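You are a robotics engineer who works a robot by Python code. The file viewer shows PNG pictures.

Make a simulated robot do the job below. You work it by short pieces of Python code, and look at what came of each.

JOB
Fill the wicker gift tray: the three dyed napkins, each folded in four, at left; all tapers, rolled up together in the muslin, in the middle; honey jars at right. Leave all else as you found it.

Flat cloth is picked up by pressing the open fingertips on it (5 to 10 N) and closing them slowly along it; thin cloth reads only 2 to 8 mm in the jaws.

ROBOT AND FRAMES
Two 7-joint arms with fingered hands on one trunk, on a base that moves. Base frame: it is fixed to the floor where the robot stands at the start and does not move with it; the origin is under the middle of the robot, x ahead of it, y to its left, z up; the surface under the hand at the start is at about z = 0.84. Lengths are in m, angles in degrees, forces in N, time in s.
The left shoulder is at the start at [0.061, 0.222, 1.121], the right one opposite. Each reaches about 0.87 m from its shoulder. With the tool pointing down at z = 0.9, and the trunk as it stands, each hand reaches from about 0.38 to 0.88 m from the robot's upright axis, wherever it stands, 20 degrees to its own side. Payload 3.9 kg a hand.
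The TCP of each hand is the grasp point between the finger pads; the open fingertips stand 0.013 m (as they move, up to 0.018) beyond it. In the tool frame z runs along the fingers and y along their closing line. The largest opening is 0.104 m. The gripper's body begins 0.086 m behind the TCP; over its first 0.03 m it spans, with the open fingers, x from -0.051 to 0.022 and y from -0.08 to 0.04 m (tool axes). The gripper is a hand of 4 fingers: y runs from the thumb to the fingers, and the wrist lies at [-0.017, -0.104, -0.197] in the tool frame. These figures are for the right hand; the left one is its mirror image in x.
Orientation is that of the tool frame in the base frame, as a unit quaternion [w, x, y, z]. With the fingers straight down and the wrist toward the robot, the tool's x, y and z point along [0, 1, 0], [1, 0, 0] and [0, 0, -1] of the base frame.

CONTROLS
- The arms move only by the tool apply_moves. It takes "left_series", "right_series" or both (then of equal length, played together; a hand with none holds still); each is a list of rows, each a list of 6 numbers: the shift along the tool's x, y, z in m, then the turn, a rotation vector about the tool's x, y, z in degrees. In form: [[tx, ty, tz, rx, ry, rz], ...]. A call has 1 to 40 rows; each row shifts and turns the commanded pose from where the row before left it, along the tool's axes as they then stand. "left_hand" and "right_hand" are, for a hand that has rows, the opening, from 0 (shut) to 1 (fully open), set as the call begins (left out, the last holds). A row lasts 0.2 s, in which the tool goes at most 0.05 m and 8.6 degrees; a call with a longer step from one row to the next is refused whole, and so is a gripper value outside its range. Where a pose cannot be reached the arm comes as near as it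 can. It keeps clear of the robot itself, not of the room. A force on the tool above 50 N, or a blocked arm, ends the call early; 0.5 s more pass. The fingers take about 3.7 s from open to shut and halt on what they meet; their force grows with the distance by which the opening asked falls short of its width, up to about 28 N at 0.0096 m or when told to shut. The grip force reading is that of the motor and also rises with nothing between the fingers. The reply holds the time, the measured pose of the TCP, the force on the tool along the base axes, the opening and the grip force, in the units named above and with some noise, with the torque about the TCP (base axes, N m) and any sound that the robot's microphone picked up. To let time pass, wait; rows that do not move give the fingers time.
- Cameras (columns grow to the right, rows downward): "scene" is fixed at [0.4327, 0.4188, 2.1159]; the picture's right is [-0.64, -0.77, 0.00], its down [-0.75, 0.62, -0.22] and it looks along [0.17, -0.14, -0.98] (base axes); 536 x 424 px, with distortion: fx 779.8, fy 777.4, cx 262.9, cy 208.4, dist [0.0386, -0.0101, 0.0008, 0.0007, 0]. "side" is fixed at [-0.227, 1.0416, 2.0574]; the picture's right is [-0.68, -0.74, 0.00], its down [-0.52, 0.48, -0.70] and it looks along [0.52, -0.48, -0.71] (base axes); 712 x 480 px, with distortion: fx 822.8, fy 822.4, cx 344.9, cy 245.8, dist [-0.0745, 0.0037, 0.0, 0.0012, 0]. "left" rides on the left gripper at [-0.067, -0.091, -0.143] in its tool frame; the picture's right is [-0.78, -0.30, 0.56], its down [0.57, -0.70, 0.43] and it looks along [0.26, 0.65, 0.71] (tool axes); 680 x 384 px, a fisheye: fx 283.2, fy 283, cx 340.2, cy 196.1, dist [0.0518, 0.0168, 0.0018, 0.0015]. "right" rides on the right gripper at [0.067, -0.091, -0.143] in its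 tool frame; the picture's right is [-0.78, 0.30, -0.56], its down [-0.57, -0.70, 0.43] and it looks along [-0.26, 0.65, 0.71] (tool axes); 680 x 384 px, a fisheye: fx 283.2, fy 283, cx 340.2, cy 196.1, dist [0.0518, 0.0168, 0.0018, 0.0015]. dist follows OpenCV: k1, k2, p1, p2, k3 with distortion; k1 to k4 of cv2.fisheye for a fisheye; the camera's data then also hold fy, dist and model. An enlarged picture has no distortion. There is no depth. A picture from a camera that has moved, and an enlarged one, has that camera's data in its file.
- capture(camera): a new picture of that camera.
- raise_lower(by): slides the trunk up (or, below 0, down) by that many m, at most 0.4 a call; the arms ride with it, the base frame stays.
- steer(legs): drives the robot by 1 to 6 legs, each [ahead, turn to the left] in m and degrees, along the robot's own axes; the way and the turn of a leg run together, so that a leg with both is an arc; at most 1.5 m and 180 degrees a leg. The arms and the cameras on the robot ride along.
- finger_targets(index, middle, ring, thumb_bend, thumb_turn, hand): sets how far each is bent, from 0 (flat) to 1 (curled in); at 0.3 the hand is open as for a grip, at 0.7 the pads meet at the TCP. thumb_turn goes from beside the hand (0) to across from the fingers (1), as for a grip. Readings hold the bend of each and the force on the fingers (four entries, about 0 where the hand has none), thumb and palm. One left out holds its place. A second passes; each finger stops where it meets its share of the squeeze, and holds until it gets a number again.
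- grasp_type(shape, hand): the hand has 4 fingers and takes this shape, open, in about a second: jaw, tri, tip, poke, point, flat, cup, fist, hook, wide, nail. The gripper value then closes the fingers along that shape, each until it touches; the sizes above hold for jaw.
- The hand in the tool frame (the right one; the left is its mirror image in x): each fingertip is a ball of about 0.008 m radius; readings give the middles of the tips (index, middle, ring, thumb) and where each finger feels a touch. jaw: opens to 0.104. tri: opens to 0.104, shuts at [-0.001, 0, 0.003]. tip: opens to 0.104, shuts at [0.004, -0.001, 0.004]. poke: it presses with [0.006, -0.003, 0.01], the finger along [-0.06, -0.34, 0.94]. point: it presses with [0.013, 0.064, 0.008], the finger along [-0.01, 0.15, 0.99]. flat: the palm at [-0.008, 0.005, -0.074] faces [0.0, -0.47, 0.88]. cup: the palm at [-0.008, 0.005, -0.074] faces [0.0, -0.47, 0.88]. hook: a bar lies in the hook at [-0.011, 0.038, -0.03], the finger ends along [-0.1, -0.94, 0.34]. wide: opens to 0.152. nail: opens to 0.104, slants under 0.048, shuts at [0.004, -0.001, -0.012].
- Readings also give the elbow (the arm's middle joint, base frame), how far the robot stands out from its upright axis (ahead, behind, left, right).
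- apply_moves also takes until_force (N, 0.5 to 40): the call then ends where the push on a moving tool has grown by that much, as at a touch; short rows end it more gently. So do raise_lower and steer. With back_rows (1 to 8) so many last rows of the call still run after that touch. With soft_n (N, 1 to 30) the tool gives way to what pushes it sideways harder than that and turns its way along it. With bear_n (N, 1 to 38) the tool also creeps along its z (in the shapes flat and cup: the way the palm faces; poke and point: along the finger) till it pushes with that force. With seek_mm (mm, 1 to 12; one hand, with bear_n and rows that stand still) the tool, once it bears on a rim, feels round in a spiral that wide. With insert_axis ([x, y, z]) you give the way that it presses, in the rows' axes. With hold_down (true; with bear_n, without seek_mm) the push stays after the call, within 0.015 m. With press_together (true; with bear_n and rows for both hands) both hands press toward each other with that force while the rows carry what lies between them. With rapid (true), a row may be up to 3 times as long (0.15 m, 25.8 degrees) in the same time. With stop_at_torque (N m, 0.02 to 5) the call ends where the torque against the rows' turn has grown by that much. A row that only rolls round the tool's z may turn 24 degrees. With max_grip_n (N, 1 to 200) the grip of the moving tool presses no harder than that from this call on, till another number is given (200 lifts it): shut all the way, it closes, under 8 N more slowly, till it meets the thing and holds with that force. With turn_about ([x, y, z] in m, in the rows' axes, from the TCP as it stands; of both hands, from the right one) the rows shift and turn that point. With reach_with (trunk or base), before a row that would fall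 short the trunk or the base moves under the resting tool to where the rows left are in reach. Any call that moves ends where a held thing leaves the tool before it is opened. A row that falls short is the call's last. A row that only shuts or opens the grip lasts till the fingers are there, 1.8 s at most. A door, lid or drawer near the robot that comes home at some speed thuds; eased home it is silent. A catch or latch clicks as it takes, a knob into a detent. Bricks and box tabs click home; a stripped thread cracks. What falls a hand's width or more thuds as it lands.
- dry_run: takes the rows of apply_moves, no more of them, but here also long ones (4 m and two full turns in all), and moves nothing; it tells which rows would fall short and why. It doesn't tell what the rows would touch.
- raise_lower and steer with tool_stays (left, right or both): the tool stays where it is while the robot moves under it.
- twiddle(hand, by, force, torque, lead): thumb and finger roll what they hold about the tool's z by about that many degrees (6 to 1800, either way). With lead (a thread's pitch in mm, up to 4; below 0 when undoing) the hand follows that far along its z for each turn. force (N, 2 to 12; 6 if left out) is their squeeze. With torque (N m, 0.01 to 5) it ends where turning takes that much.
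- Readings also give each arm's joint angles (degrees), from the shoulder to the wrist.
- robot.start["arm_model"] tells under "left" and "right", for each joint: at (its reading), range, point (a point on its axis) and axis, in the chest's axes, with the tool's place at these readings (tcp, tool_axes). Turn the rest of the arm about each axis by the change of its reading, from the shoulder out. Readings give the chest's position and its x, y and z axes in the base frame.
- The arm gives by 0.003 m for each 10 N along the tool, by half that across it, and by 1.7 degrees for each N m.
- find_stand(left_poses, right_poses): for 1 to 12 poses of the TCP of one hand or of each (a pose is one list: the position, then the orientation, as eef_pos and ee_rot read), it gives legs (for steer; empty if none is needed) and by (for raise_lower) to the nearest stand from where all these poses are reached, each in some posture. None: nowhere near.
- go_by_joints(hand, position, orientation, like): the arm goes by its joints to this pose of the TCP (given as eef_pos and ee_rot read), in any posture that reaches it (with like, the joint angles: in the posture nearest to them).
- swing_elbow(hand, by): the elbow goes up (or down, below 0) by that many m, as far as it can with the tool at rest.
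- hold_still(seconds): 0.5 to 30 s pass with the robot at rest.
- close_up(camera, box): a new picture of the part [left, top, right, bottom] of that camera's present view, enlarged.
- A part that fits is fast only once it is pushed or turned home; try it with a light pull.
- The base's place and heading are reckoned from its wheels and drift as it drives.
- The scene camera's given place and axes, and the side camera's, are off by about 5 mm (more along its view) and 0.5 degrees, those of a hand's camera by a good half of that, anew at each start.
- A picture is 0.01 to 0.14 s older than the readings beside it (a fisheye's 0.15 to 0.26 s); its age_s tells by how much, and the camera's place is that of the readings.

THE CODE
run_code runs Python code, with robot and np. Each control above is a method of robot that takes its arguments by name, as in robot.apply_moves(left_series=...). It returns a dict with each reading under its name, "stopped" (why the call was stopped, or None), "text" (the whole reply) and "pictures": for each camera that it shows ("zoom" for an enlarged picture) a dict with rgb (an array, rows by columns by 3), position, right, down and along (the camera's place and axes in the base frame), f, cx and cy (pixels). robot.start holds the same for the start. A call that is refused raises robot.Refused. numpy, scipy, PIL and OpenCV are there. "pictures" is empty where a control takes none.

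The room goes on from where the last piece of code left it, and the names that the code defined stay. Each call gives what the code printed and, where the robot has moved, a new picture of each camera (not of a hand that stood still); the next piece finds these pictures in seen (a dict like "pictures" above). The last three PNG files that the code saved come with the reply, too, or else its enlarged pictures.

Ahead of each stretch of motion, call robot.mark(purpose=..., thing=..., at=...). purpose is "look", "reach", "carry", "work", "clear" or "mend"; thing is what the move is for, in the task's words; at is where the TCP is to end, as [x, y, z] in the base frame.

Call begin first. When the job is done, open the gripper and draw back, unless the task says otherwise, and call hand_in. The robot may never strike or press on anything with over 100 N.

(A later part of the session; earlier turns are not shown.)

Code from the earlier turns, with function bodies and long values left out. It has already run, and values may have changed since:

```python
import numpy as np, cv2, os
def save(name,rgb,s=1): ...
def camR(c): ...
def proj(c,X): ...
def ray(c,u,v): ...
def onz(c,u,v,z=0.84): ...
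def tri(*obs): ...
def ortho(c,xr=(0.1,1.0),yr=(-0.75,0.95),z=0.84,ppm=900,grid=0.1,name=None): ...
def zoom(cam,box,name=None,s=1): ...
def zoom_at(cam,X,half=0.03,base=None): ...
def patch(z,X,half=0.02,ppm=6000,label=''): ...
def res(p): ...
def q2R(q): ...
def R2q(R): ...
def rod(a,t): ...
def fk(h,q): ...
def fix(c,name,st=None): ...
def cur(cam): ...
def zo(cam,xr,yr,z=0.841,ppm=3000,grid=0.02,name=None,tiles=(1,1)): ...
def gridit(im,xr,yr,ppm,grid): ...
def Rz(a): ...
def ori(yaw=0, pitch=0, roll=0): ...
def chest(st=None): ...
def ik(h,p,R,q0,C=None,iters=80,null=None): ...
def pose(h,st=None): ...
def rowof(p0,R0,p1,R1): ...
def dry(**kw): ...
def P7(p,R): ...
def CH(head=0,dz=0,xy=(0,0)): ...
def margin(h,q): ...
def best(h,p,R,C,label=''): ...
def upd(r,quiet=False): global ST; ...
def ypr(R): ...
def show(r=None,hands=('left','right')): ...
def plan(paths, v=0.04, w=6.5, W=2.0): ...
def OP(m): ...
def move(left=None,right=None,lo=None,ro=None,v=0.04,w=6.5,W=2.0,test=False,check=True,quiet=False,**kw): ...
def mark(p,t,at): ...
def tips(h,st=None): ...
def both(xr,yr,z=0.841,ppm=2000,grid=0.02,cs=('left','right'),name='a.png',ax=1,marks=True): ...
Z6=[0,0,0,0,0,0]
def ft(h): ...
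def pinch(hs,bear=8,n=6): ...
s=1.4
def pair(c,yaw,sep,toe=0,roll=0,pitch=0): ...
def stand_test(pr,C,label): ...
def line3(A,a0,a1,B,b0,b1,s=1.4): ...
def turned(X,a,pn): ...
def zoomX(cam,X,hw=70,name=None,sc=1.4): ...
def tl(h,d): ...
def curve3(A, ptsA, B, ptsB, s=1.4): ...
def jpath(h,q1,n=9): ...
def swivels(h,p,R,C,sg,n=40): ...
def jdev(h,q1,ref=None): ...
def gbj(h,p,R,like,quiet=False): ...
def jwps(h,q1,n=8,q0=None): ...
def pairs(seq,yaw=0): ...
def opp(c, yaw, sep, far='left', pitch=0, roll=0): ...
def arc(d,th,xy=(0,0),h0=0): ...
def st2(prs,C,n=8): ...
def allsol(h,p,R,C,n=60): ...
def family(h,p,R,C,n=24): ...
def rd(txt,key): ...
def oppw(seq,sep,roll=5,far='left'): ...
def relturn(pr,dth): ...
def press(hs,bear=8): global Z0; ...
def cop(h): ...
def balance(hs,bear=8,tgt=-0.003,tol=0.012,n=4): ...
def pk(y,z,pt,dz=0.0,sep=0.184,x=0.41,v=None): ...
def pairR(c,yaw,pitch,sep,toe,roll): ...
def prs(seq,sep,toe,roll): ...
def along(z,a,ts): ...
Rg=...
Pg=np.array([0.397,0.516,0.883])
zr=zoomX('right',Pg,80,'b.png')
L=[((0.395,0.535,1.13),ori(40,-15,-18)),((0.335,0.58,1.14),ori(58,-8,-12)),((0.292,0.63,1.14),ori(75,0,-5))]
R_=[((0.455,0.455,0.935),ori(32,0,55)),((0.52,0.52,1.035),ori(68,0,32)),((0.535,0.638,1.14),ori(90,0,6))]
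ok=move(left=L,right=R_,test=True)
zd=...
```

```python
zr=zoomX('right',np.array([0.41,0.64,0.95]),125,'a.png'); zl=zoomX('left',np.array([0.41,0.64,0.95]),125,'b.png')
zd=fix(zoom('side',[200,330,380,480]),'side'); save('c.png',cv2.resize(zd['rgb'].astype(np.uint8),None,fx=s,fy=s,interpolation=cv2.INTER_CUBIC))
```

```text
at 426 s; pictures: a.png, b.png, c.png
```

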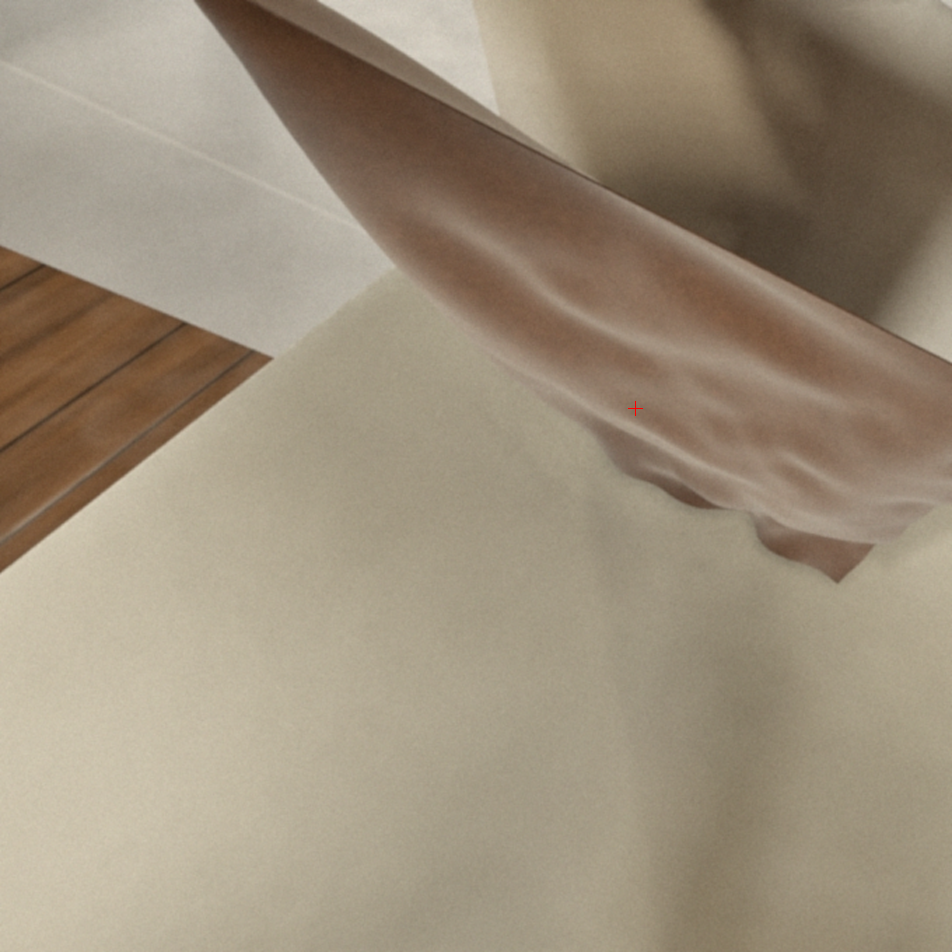

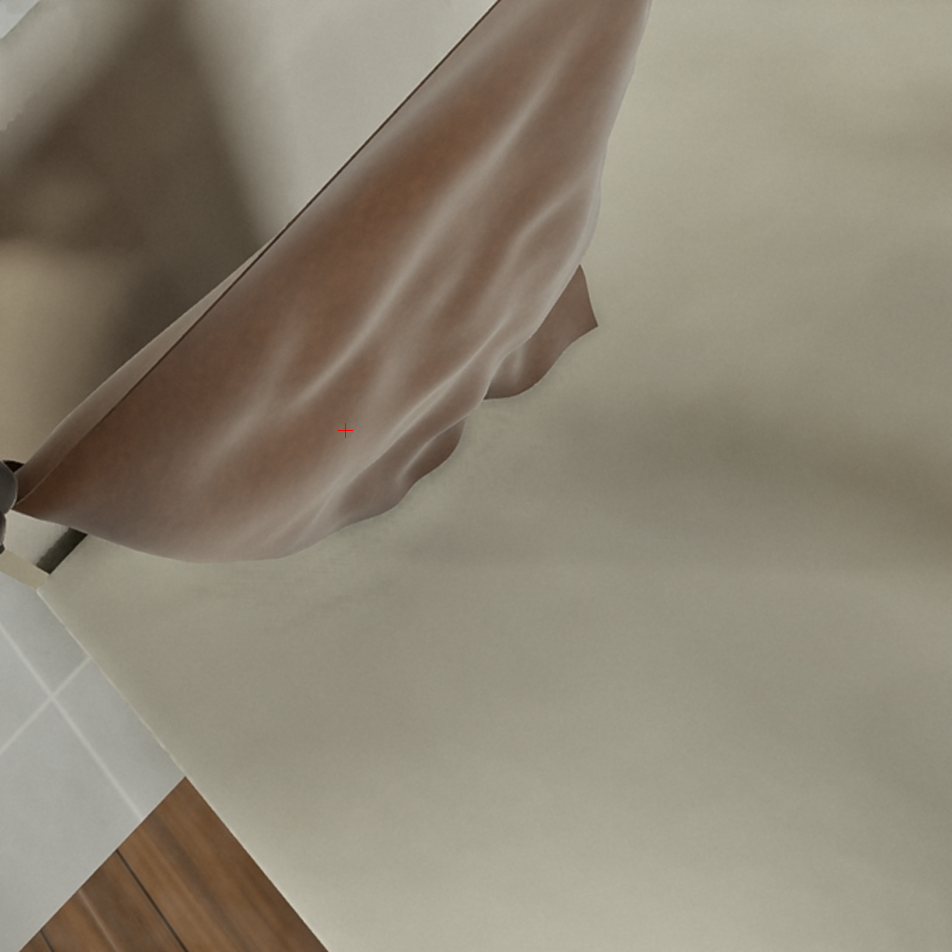

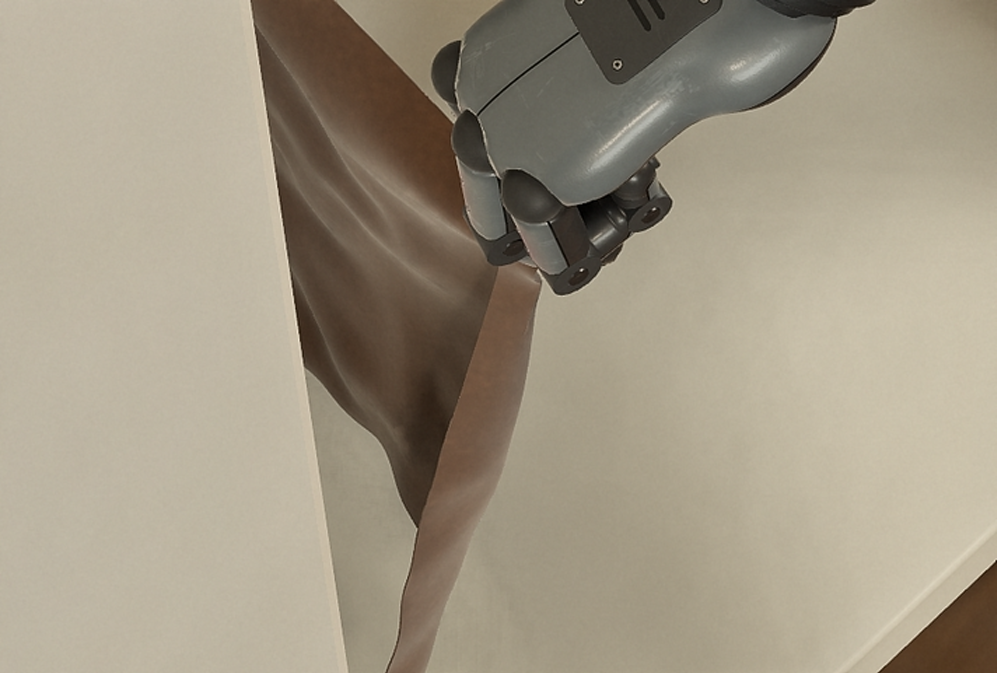

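```python
L=[((0.296,0.655,1.125),ori(120,0,-5))]; R_=[((0.536,0.665,1.123),ori(90,0,6))]
mark('work','first fold of the brown napkin',(0.415,0.62,0.865))
ok=move(left=L,right=R_,test=True)
if ok:
    r=move(left=L,right=R_,v=0.015,w=5,check=False)
    upd(robot.hold_still(seconds=0.8),True)
    zr=zoomX('right',np.array([0.40,0.66,0.95]),125,'a.png'); zl=zoomX('left',np.array([0.38,0.66,0.95]),125,'b.png')
    zd=fix(zoom('side',[200,330,380,480]),'side'); save('c.png',cv2.resize(zd['rgb'].astype(np.uint8),None,fx=s,fy=s,interpolation=cv2.INTER_CUBIC))
```

```text
9 rows; every row is in reach
t 428.7 stopped: None base [0.2016, 0.0235, 49.4] chest z 1.2795
  left [0.2956 0.6545 1.1254] ypr [119.9   0.   -5. ] F [-0.1  0.2 -0.5] open 0.0 grip 28.0 ff [0.0, 0.0, 0.0, 0.0, 0.0, 0.0] 
      q [  39   70  -33  123   46 -115  115] elbow [-0.02  0.5   1.23]
  right [0.5364 0.6643 1.1229] ypr [89.9  0.1  6.3] F [-0.2 -0.4 -0.4] open 0.0 grip 27.6 ff [0.0, 0.0, 0.0, 0.0, 0.0, 0.0] 
      q [ 97  12 -80  46  96 -50  16] elbow [0.56 0.21 1.32]
  | left joints allow a turn about the tool's z of: [280.0, -50.0]
  | right joints allow a turn about the tool's z of: [50.0, -10.0]
at 430 s; pictures: scene, right, left, side, a.png, b.png, c.png
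```

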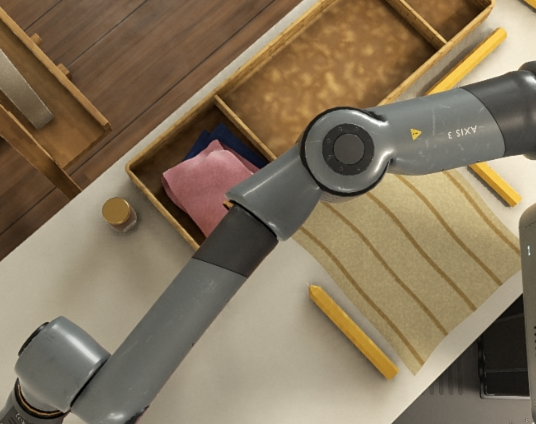

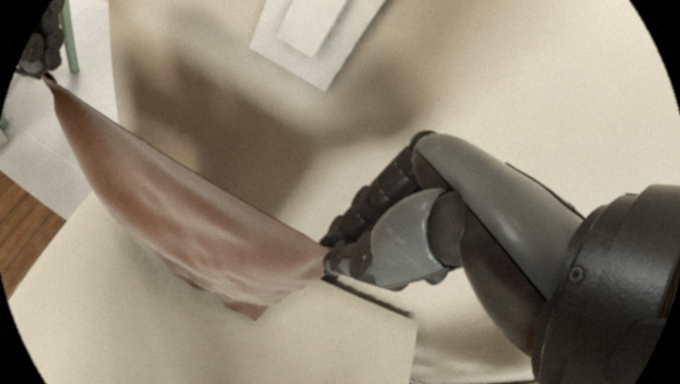

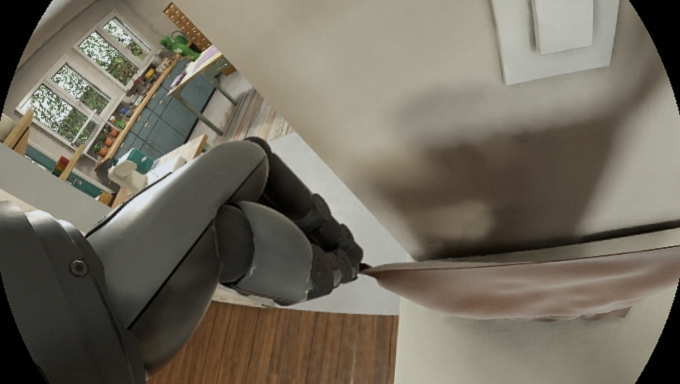

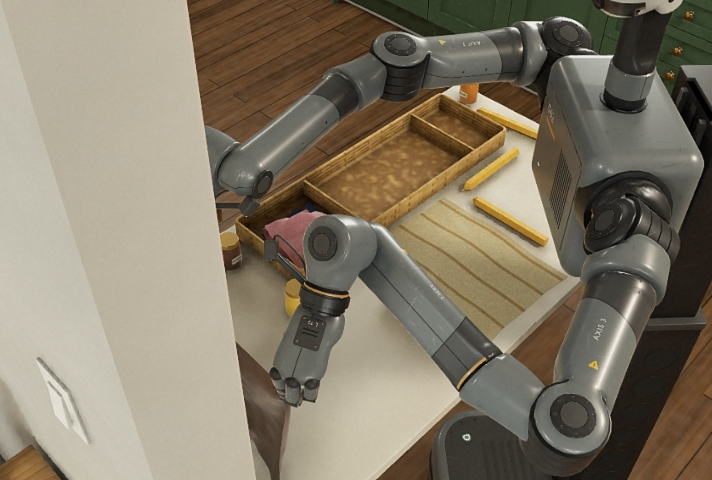

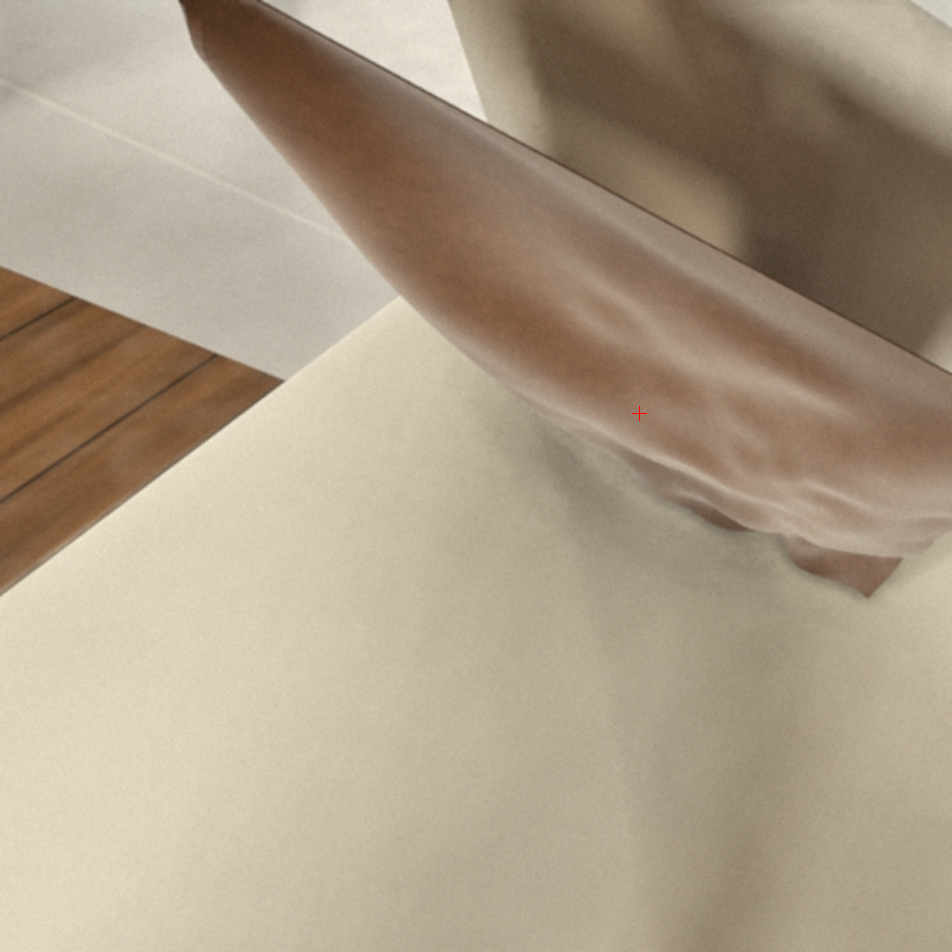

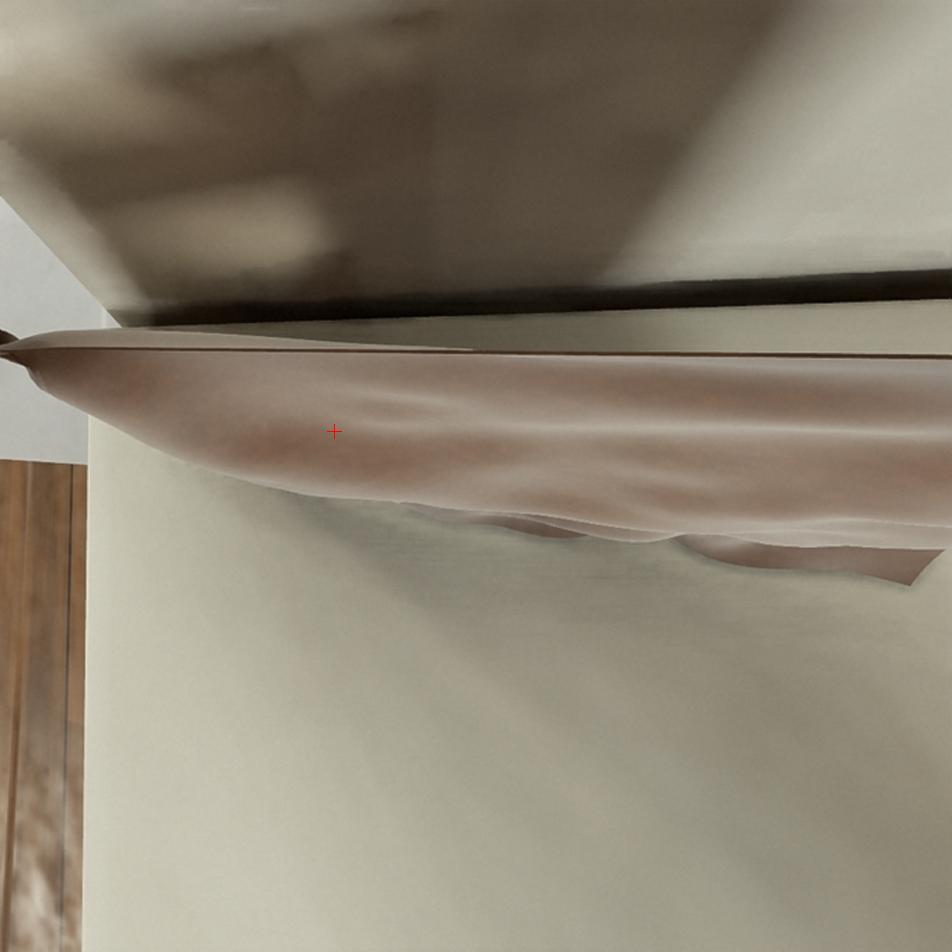

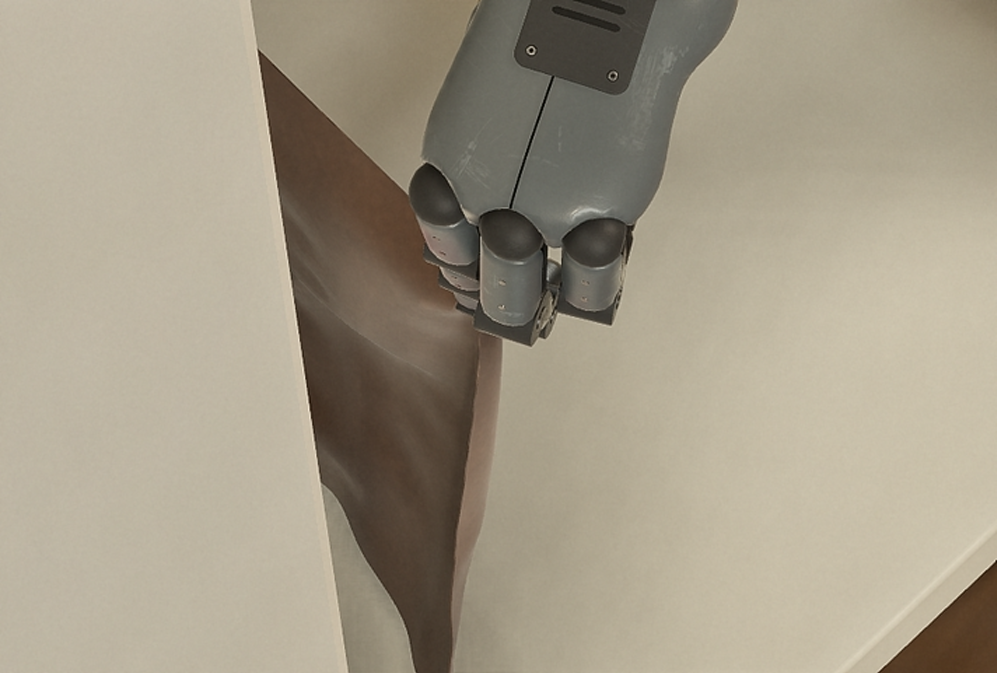

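```python
for yl in (115,105,95):
    L=[((0.297,0.62,1.105),ori(120,3,-5)),((0.298,0.56,1.05),ori((120+yl)/2,6,-4)),((0.299,0.497,0.982),ori(yl,8,-3))]
    R_=[((0.537,0.63,1.10),ori(90,0,6)),((0.538,0.57,1.043),ori(90,0,5)),((0.539,0.507,0.972),ori(90,0,4))]
    ok=move(left=L,right=R_,test=True)
    if ok: break
if ok:
    r=move(left=L,right=R_,v=0.016,w=5,check=False)
    zd=zoomX('side',np.array([0.40,0.57,0.9]),100,'c.png')
    both((0.22,0.62),(0.44,0.78),ppm=1500,cs=('left','right','side'))
```

```text
8 rows; every row is in reach
t 433.9 stopped: None base [0.2016, 0.0235, 49.4] chest z 1.2796
  left [0.3    0.497  0.9818] ypr [115.3   7.9  -3.2] F [-0.7  0.7 -0.4] open 0.0 grip 27.8 ff [0.0, 0.1, 0.0, 0.0, 0.1, 0.1] 
      q [  33   73  -57  142   42 -106  139] elbow [-0.04  0.48  1.21]
  right [0.5399 0.5071 0.9724] ypr [90.1 -0.   3.6] F [-0.3 -0.2 -0.5] open 0.0 grip 28.0 ff [0.0, 0.0, 0.0, 0.1, 0.0, 0.0] 
      q [ 83  42 -98 100  56 -35  56] elbow [0.68 0.09 1.29]
  | left joints allow a turn about the tool's z of: [300.0, -30.0]
  | right joints allow a turn about the tool's z of: [70.0, -10.0]
at 434 s; pictures: scene, right, left, side, c.png, a.png
```

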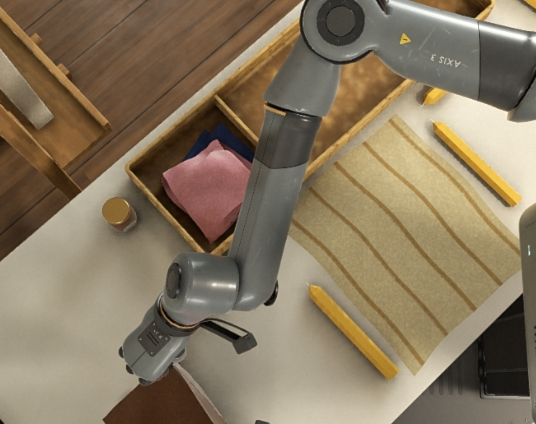

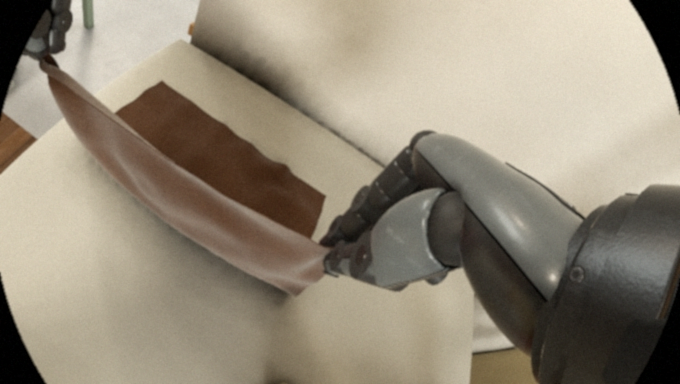

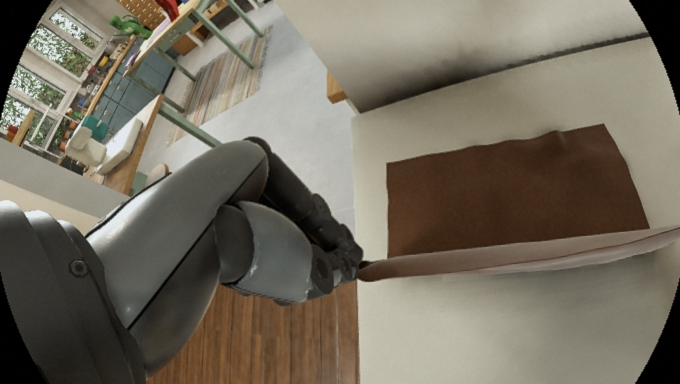

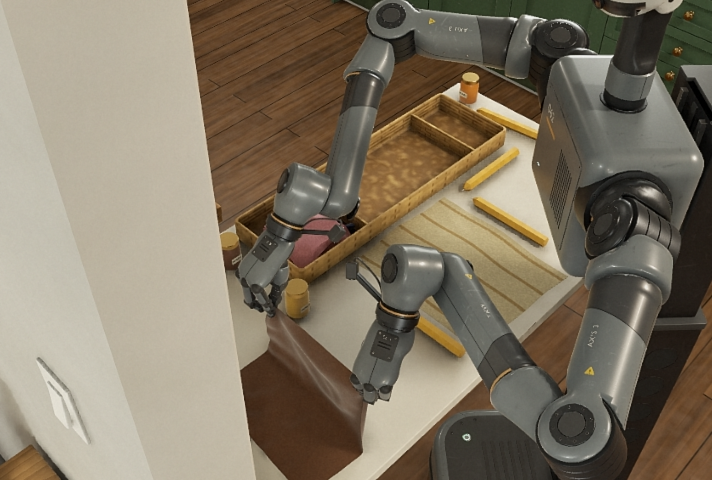

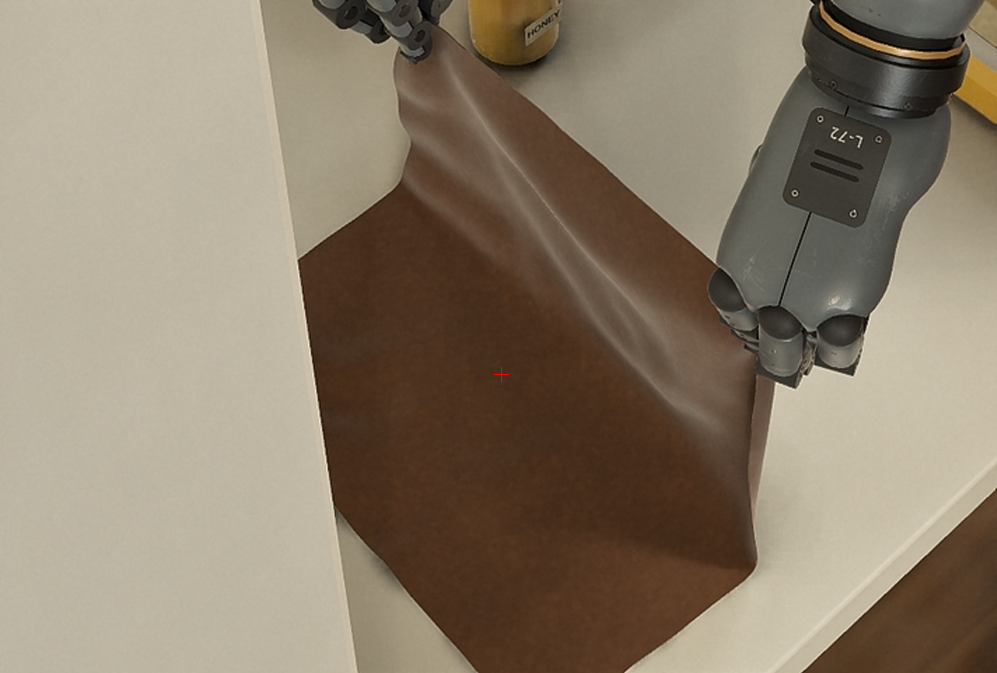

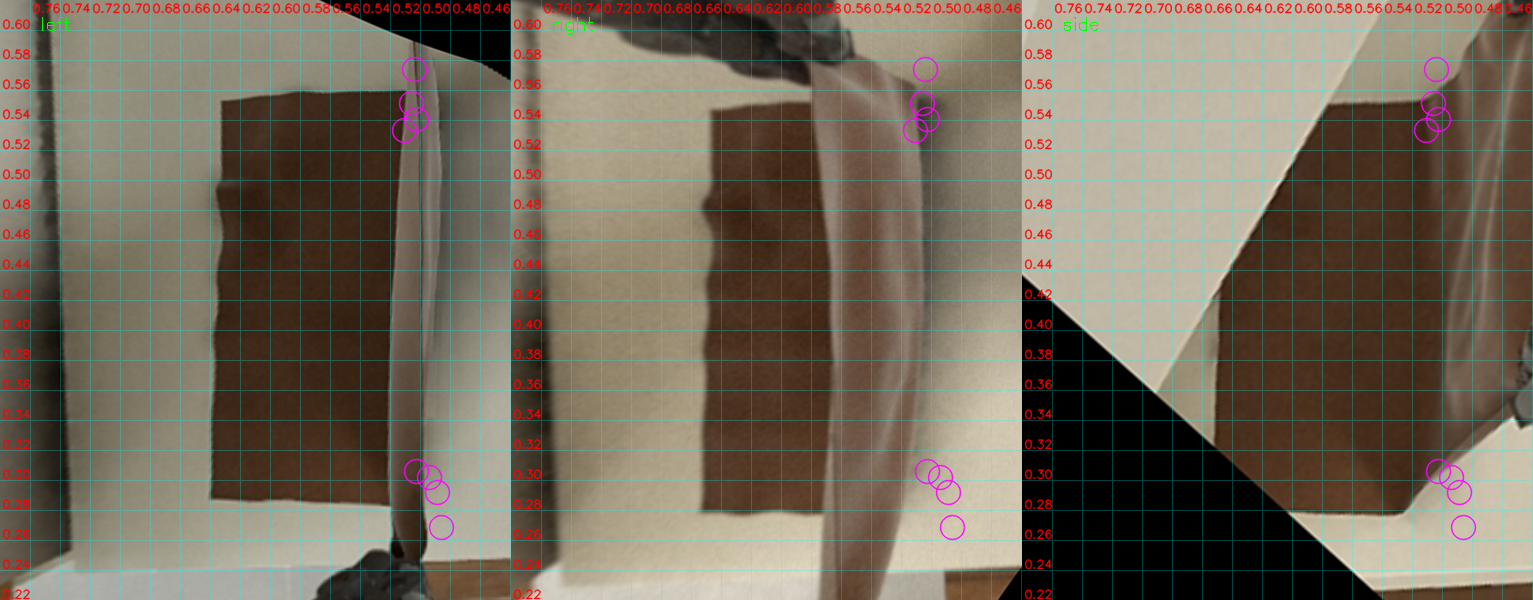

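```python
L=[((0.299,0.503,0.968),ori(115,8,-3)),((0.298,0.562,0.944),ori(113,9,-2)),((0.297,0.607,0.90),ori(111,10,0)),((0.297,0.626,0.863),ori(110,10,0))]
R_=[((0.538,0.518,0.962),ori(90,2,3)),((0.536,0.57,0.94),ori(89,5,2)),((0.535,0.61,0.899),ori(88,9,0)),((0.534,0.626,0.867),ori(88,10,0))]
ok=move(left=L,right=R_,test=True)
if ok:
    r=move(left=L,right=R_,v=0.015,w=5,check=False)
    both((0.22,0.62),(0.44,0.72),ppm=1700,cs=('left','right','side'))
```

```text
7 rows; right hand would fall short: row 6, 7 (row 6: the arm is stretched; short by 0.007 m and 0.0 degrees; the last pose is in reach with the trunk moved by -0.05 m; with reach_with the robot looks for a place from which the rows are in reach)
at 434 s; pictures: scene, side
```

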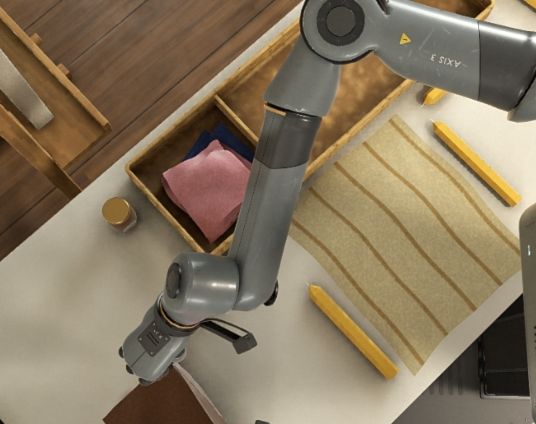

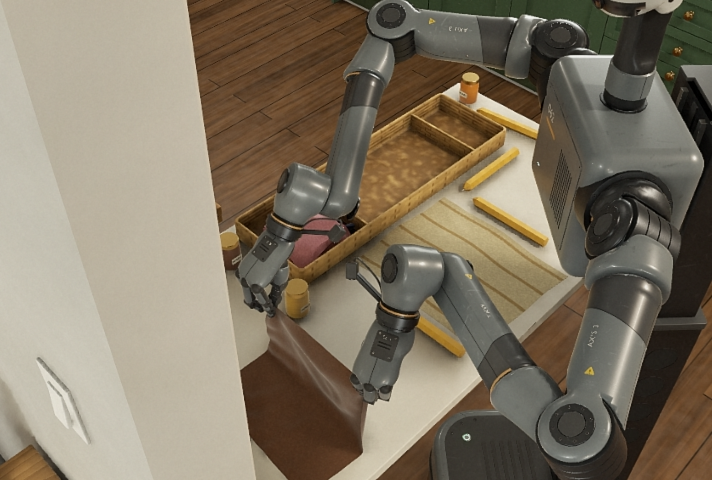

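```python
R_=[((0.538,0.518,0.962),ori(90,1,3)),((0.536,0.57,0.94),ori(89,1,2)),((0.535,0.61,0.899),ori(88,0,0)),((0.534,0.626,0.865),ori(88,0,0))]
ok=move(left=L+[((0.297,0.645,0.862),None)],right=R_+[((0.534,0.648,0.862),ori(88,-4,0))],test=True)
if ok:
    r=move(left=L,right=R_,v=0.015,w=5,check=False)
    both((0.22,0.62),(0.44,0.72),ppm=1700,cs=('left','right','side'))
```

```text
8 rows; every row is in reach
t 437.7 stopped: None base [0.2016, 0.0235, 49.4] chest z 1.2789
  left [0.2969 0.6256 0.8628] ypr [109.9  10.1  -0.3] F [-0.8  0.2 -0.5] open 0.0 grip 27.8 ff [0.0, 0.0, 0.0, 0.0, 0.0, 0.0] 
      q [ 32  67 -62 110  37 -80 118] elbow [-0.02  0.48  1.18]
  right [0.5334 0.6261 0.8649] ypr [87.9  0.   0.3] F [-0.3 -0.3 -0.2] open 0.0 grip 28.4 ff [0.0, 0.0, 0.0, 0.1, 0.0, 0.0] 
      q [ 76   4 -98  44  72 -28  33] elbow [0.55 0.2  1.2 ]
  | left joints allow a turn about the tool's z of: [80.0, -80.0]
  | right joints allow a turn about the tool's z of: [40.0, 0.0]
at 438 s; pictures: scene, right, left, side, a.png
```

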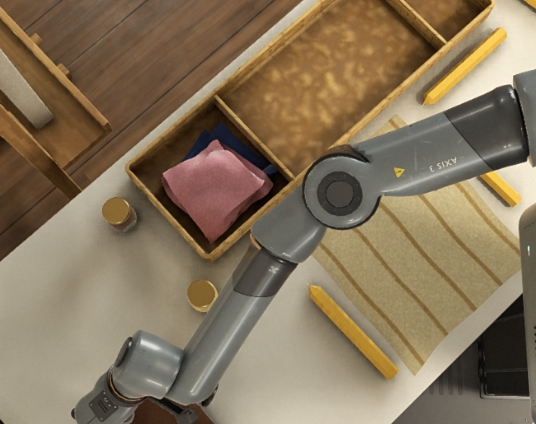

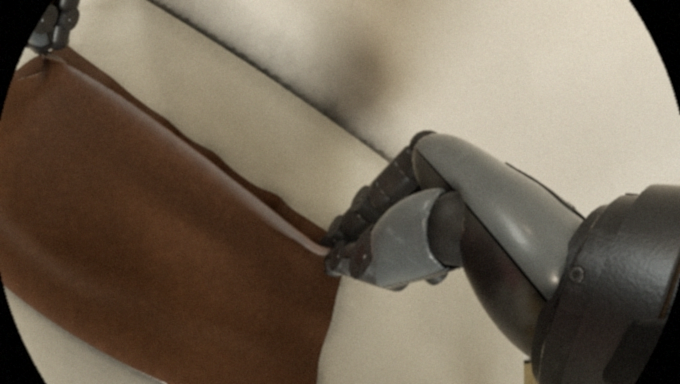

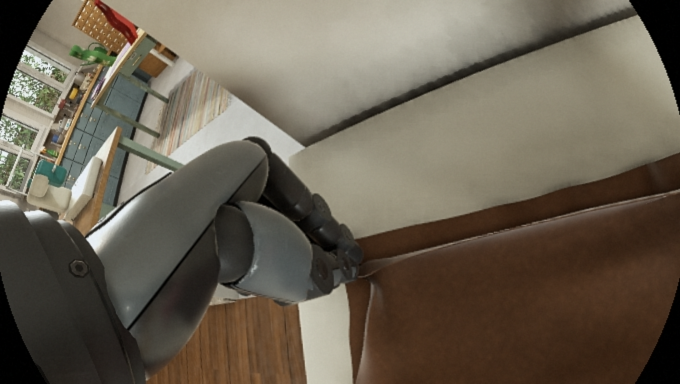

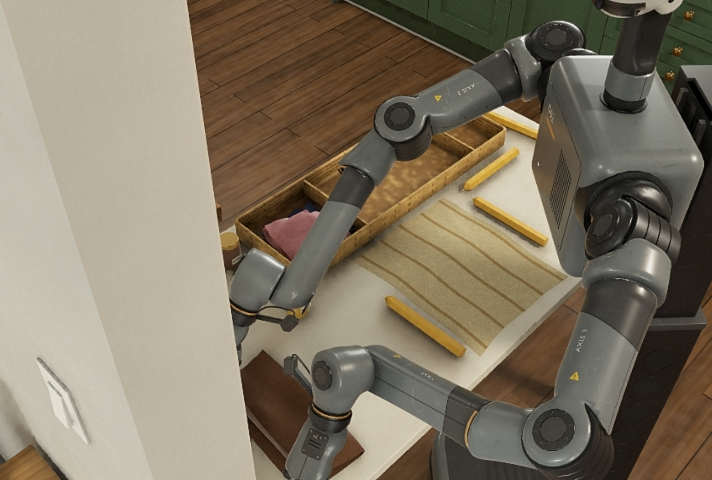

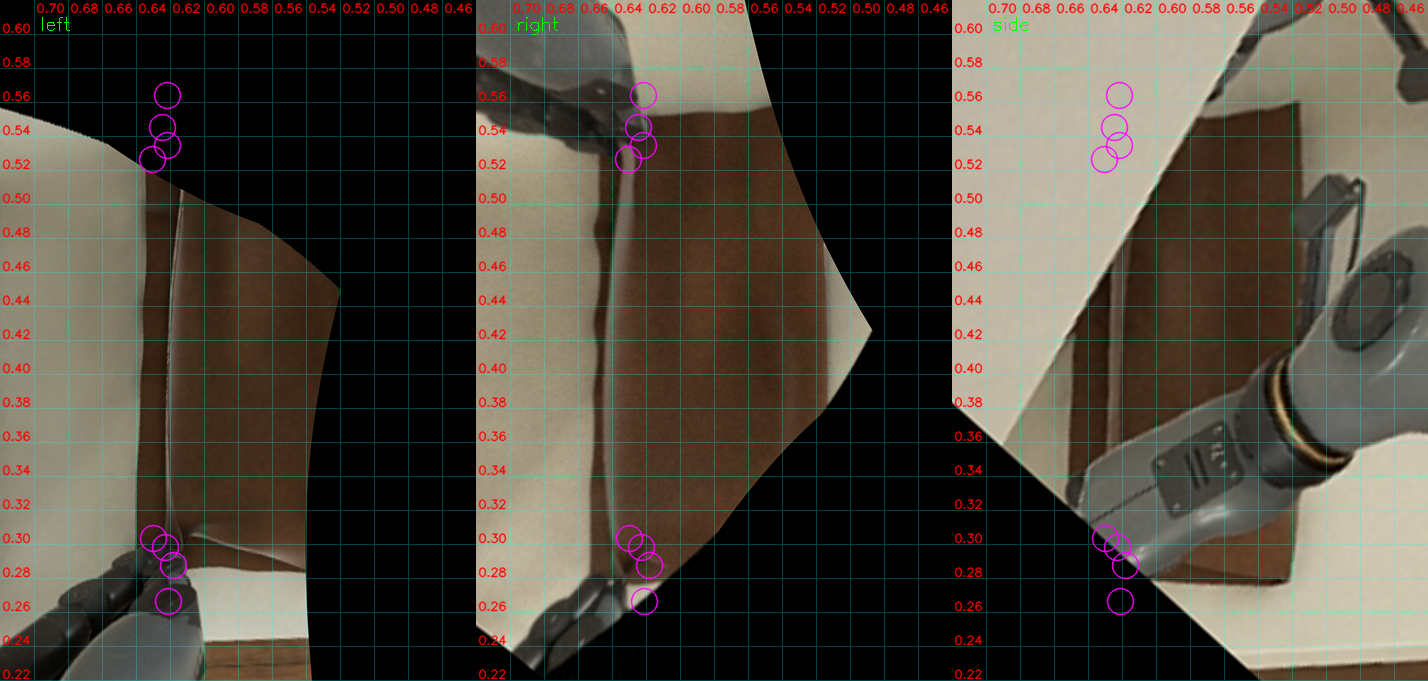

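```python
r=move(left=[((0.296,0.636,0.857),ori(110,6,0))],right=[((0.533,0.635,0.861),ori(88,-2,0))],v=0.007,quiet=True)
mark('clear','brown napkin',(0.415,0.60,0.95))
r=upd(robot.apply_moves(left_series=[Z6]*3,right_series=[Z6]*3,left_hand=OP(0.016),right_hand=OP(0.016)),True)
L=[((0.292,0.657,0.858),ori(110,4,0),0.008),((0.295,0.658,0.895),ori(105,0,0)),((0.325,0.60,0.96),ori(80,0,0))]
R_=[((0.533,0.655,0.861),ori(88,-5,0),0.008),((0.53,0.655,0.895),ori(88,-5,0)),((0.505,0.57,0.96),ori(75,0,0))]
r=move(left=L,right=R_,v=0.028)
both((0.22,0.62),(0.44,0.72),ppm=1700,cs=('left','right','side'))
```

```text
t 443.0 stopped: None base [0.2016, 0.0235, 49.4] chest z 1.279
  left [0.3251 0.6001 0.9594] ypr [80.1  0.1  0.1] F [-0.5  0.  -0.5] open 0.0153 grip 0.0 ff [0.0, 0.0, 0.0, 0.1, 0.0, 0.0] 
      q [ 36  79 -63 128  28 -76 101] elbow [-0.05  0.48  1.24]
  right [0.5066 0.5699 0.96  ] ypr [74.9  0.   0.3] F [-0.2  0.4 -0.1] open 0.0183 grip 0.1 ff [0.1, 0.0, 0.0, 0.0, 0.0, 0.0] 
      q [ 84  25 -97  85  49 -47  75] elbow [0.63 0.16 1.27]
  | left joints allow a turn about the tool's z of: [60.0, -40.0]
  | right joints allow a turn about the tool's z of: [30.0, -30.0]
at 443 s; pictures: scene, right, left, side, a.png
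```

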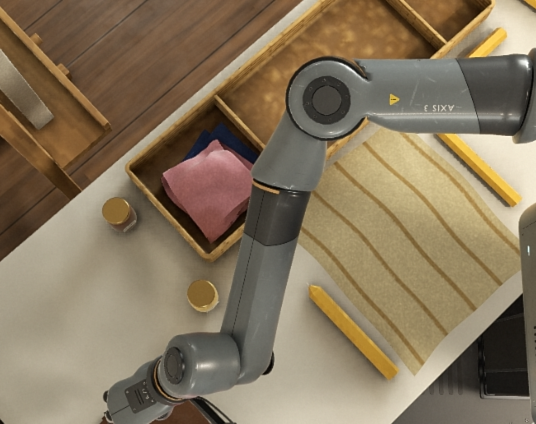

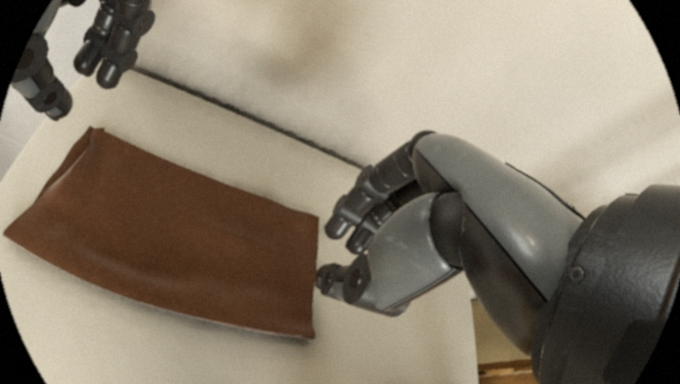

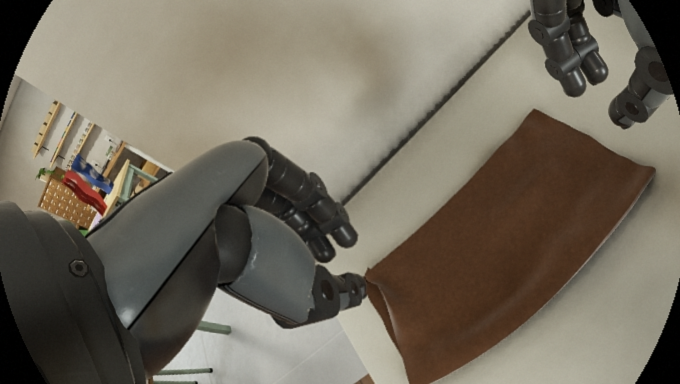

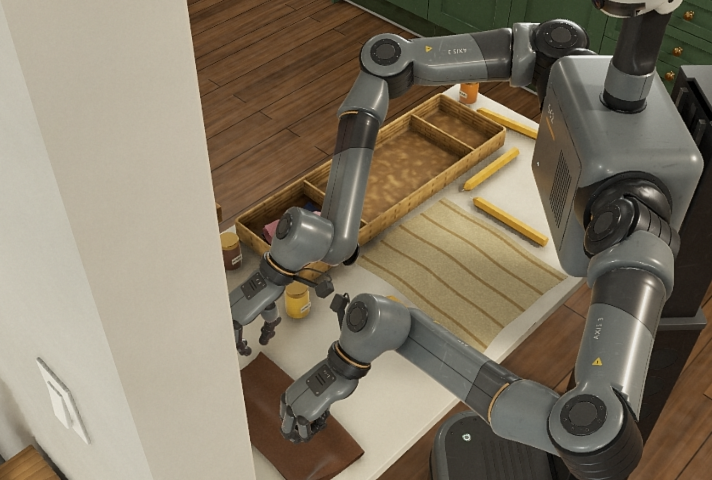

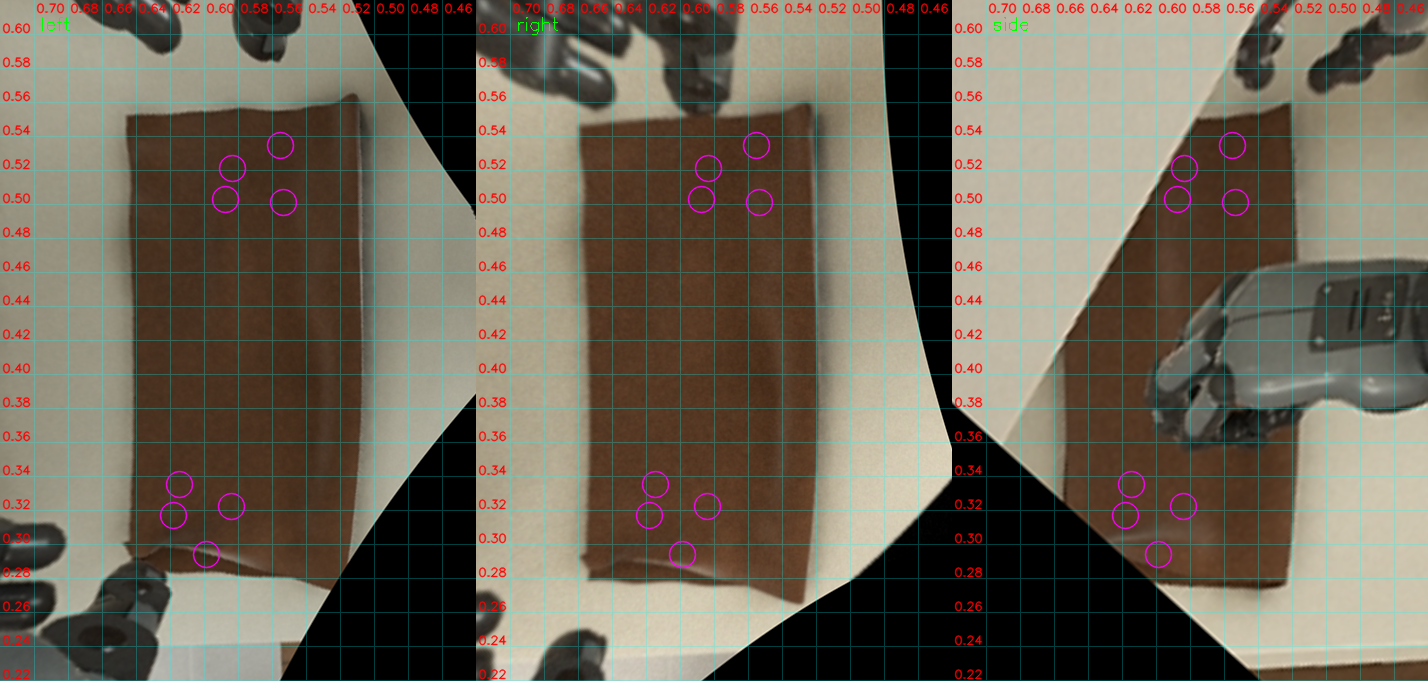

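```python
L=[((0.37,0.62,0.955),ori(45,0,0)),((0.41,0.625,0.93),ori(15,0,-2)),((0.418,0.625,0.90),ori(-4,-0.5,-4))]
R_=[((0.47,0.53,0.955),ori(55,0,4)),((0.43,0.53,0.93),ori(35,0,8)),((0.415,0.536,0.90),ori(21,-1.5,10))]
mark('reach','centre line of the half-folded brown napkin',(0.415,0.585,0.86))
ok=move(left=L+[((0.418,0.625,0.85),None)],right=R_+[((0.415,0.536,0.853),None)],test=True)
if ok:
    r=move(left=L,right=R_,lo=0.032,ro=0.032,v=0.035,check=False)
    both((0.24,0.58),(0.46,0.72),ppm=1700,cs=('left','right','side'))
```

```text
17 rows; every row is in reach
t 446.5 stopped: None base [0.2016, 0.0235, 49.4] chest z 1.2802
  left [0.4178 0.6247 0.9004] ypr [-4.2 -0.7 -4.1] F [-0.4  0.2 -0.3] open 0.0309 grip 0.1 ff [0.0, 0.0, 0.0, 0.1, 0.0, 0.0] 
      q [ 53  67 -71  92 103 -37 -30] elbow [0.03 0.51 1.24]
  right [0.4143 0.5361 0.9002] ypr [21.  -1.8  9.9] F [-0.3 -0.3 -0.2] open 0.0333 grip 0.1 ff [0.0, 0.0, 0.1, 0.0, 0.1, 0.0] 
      q [ 74   4 -96  79  37 -85 135] elbow [0.54 0.19 1.19]
  | left joints allow a turn about the tool's z of: [80.0, -10.0]
  | right joints allow a turn about the tool's z of: [30.0, -170.0]
at 446 s; pictures: scene, right, left, side, a.png
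```

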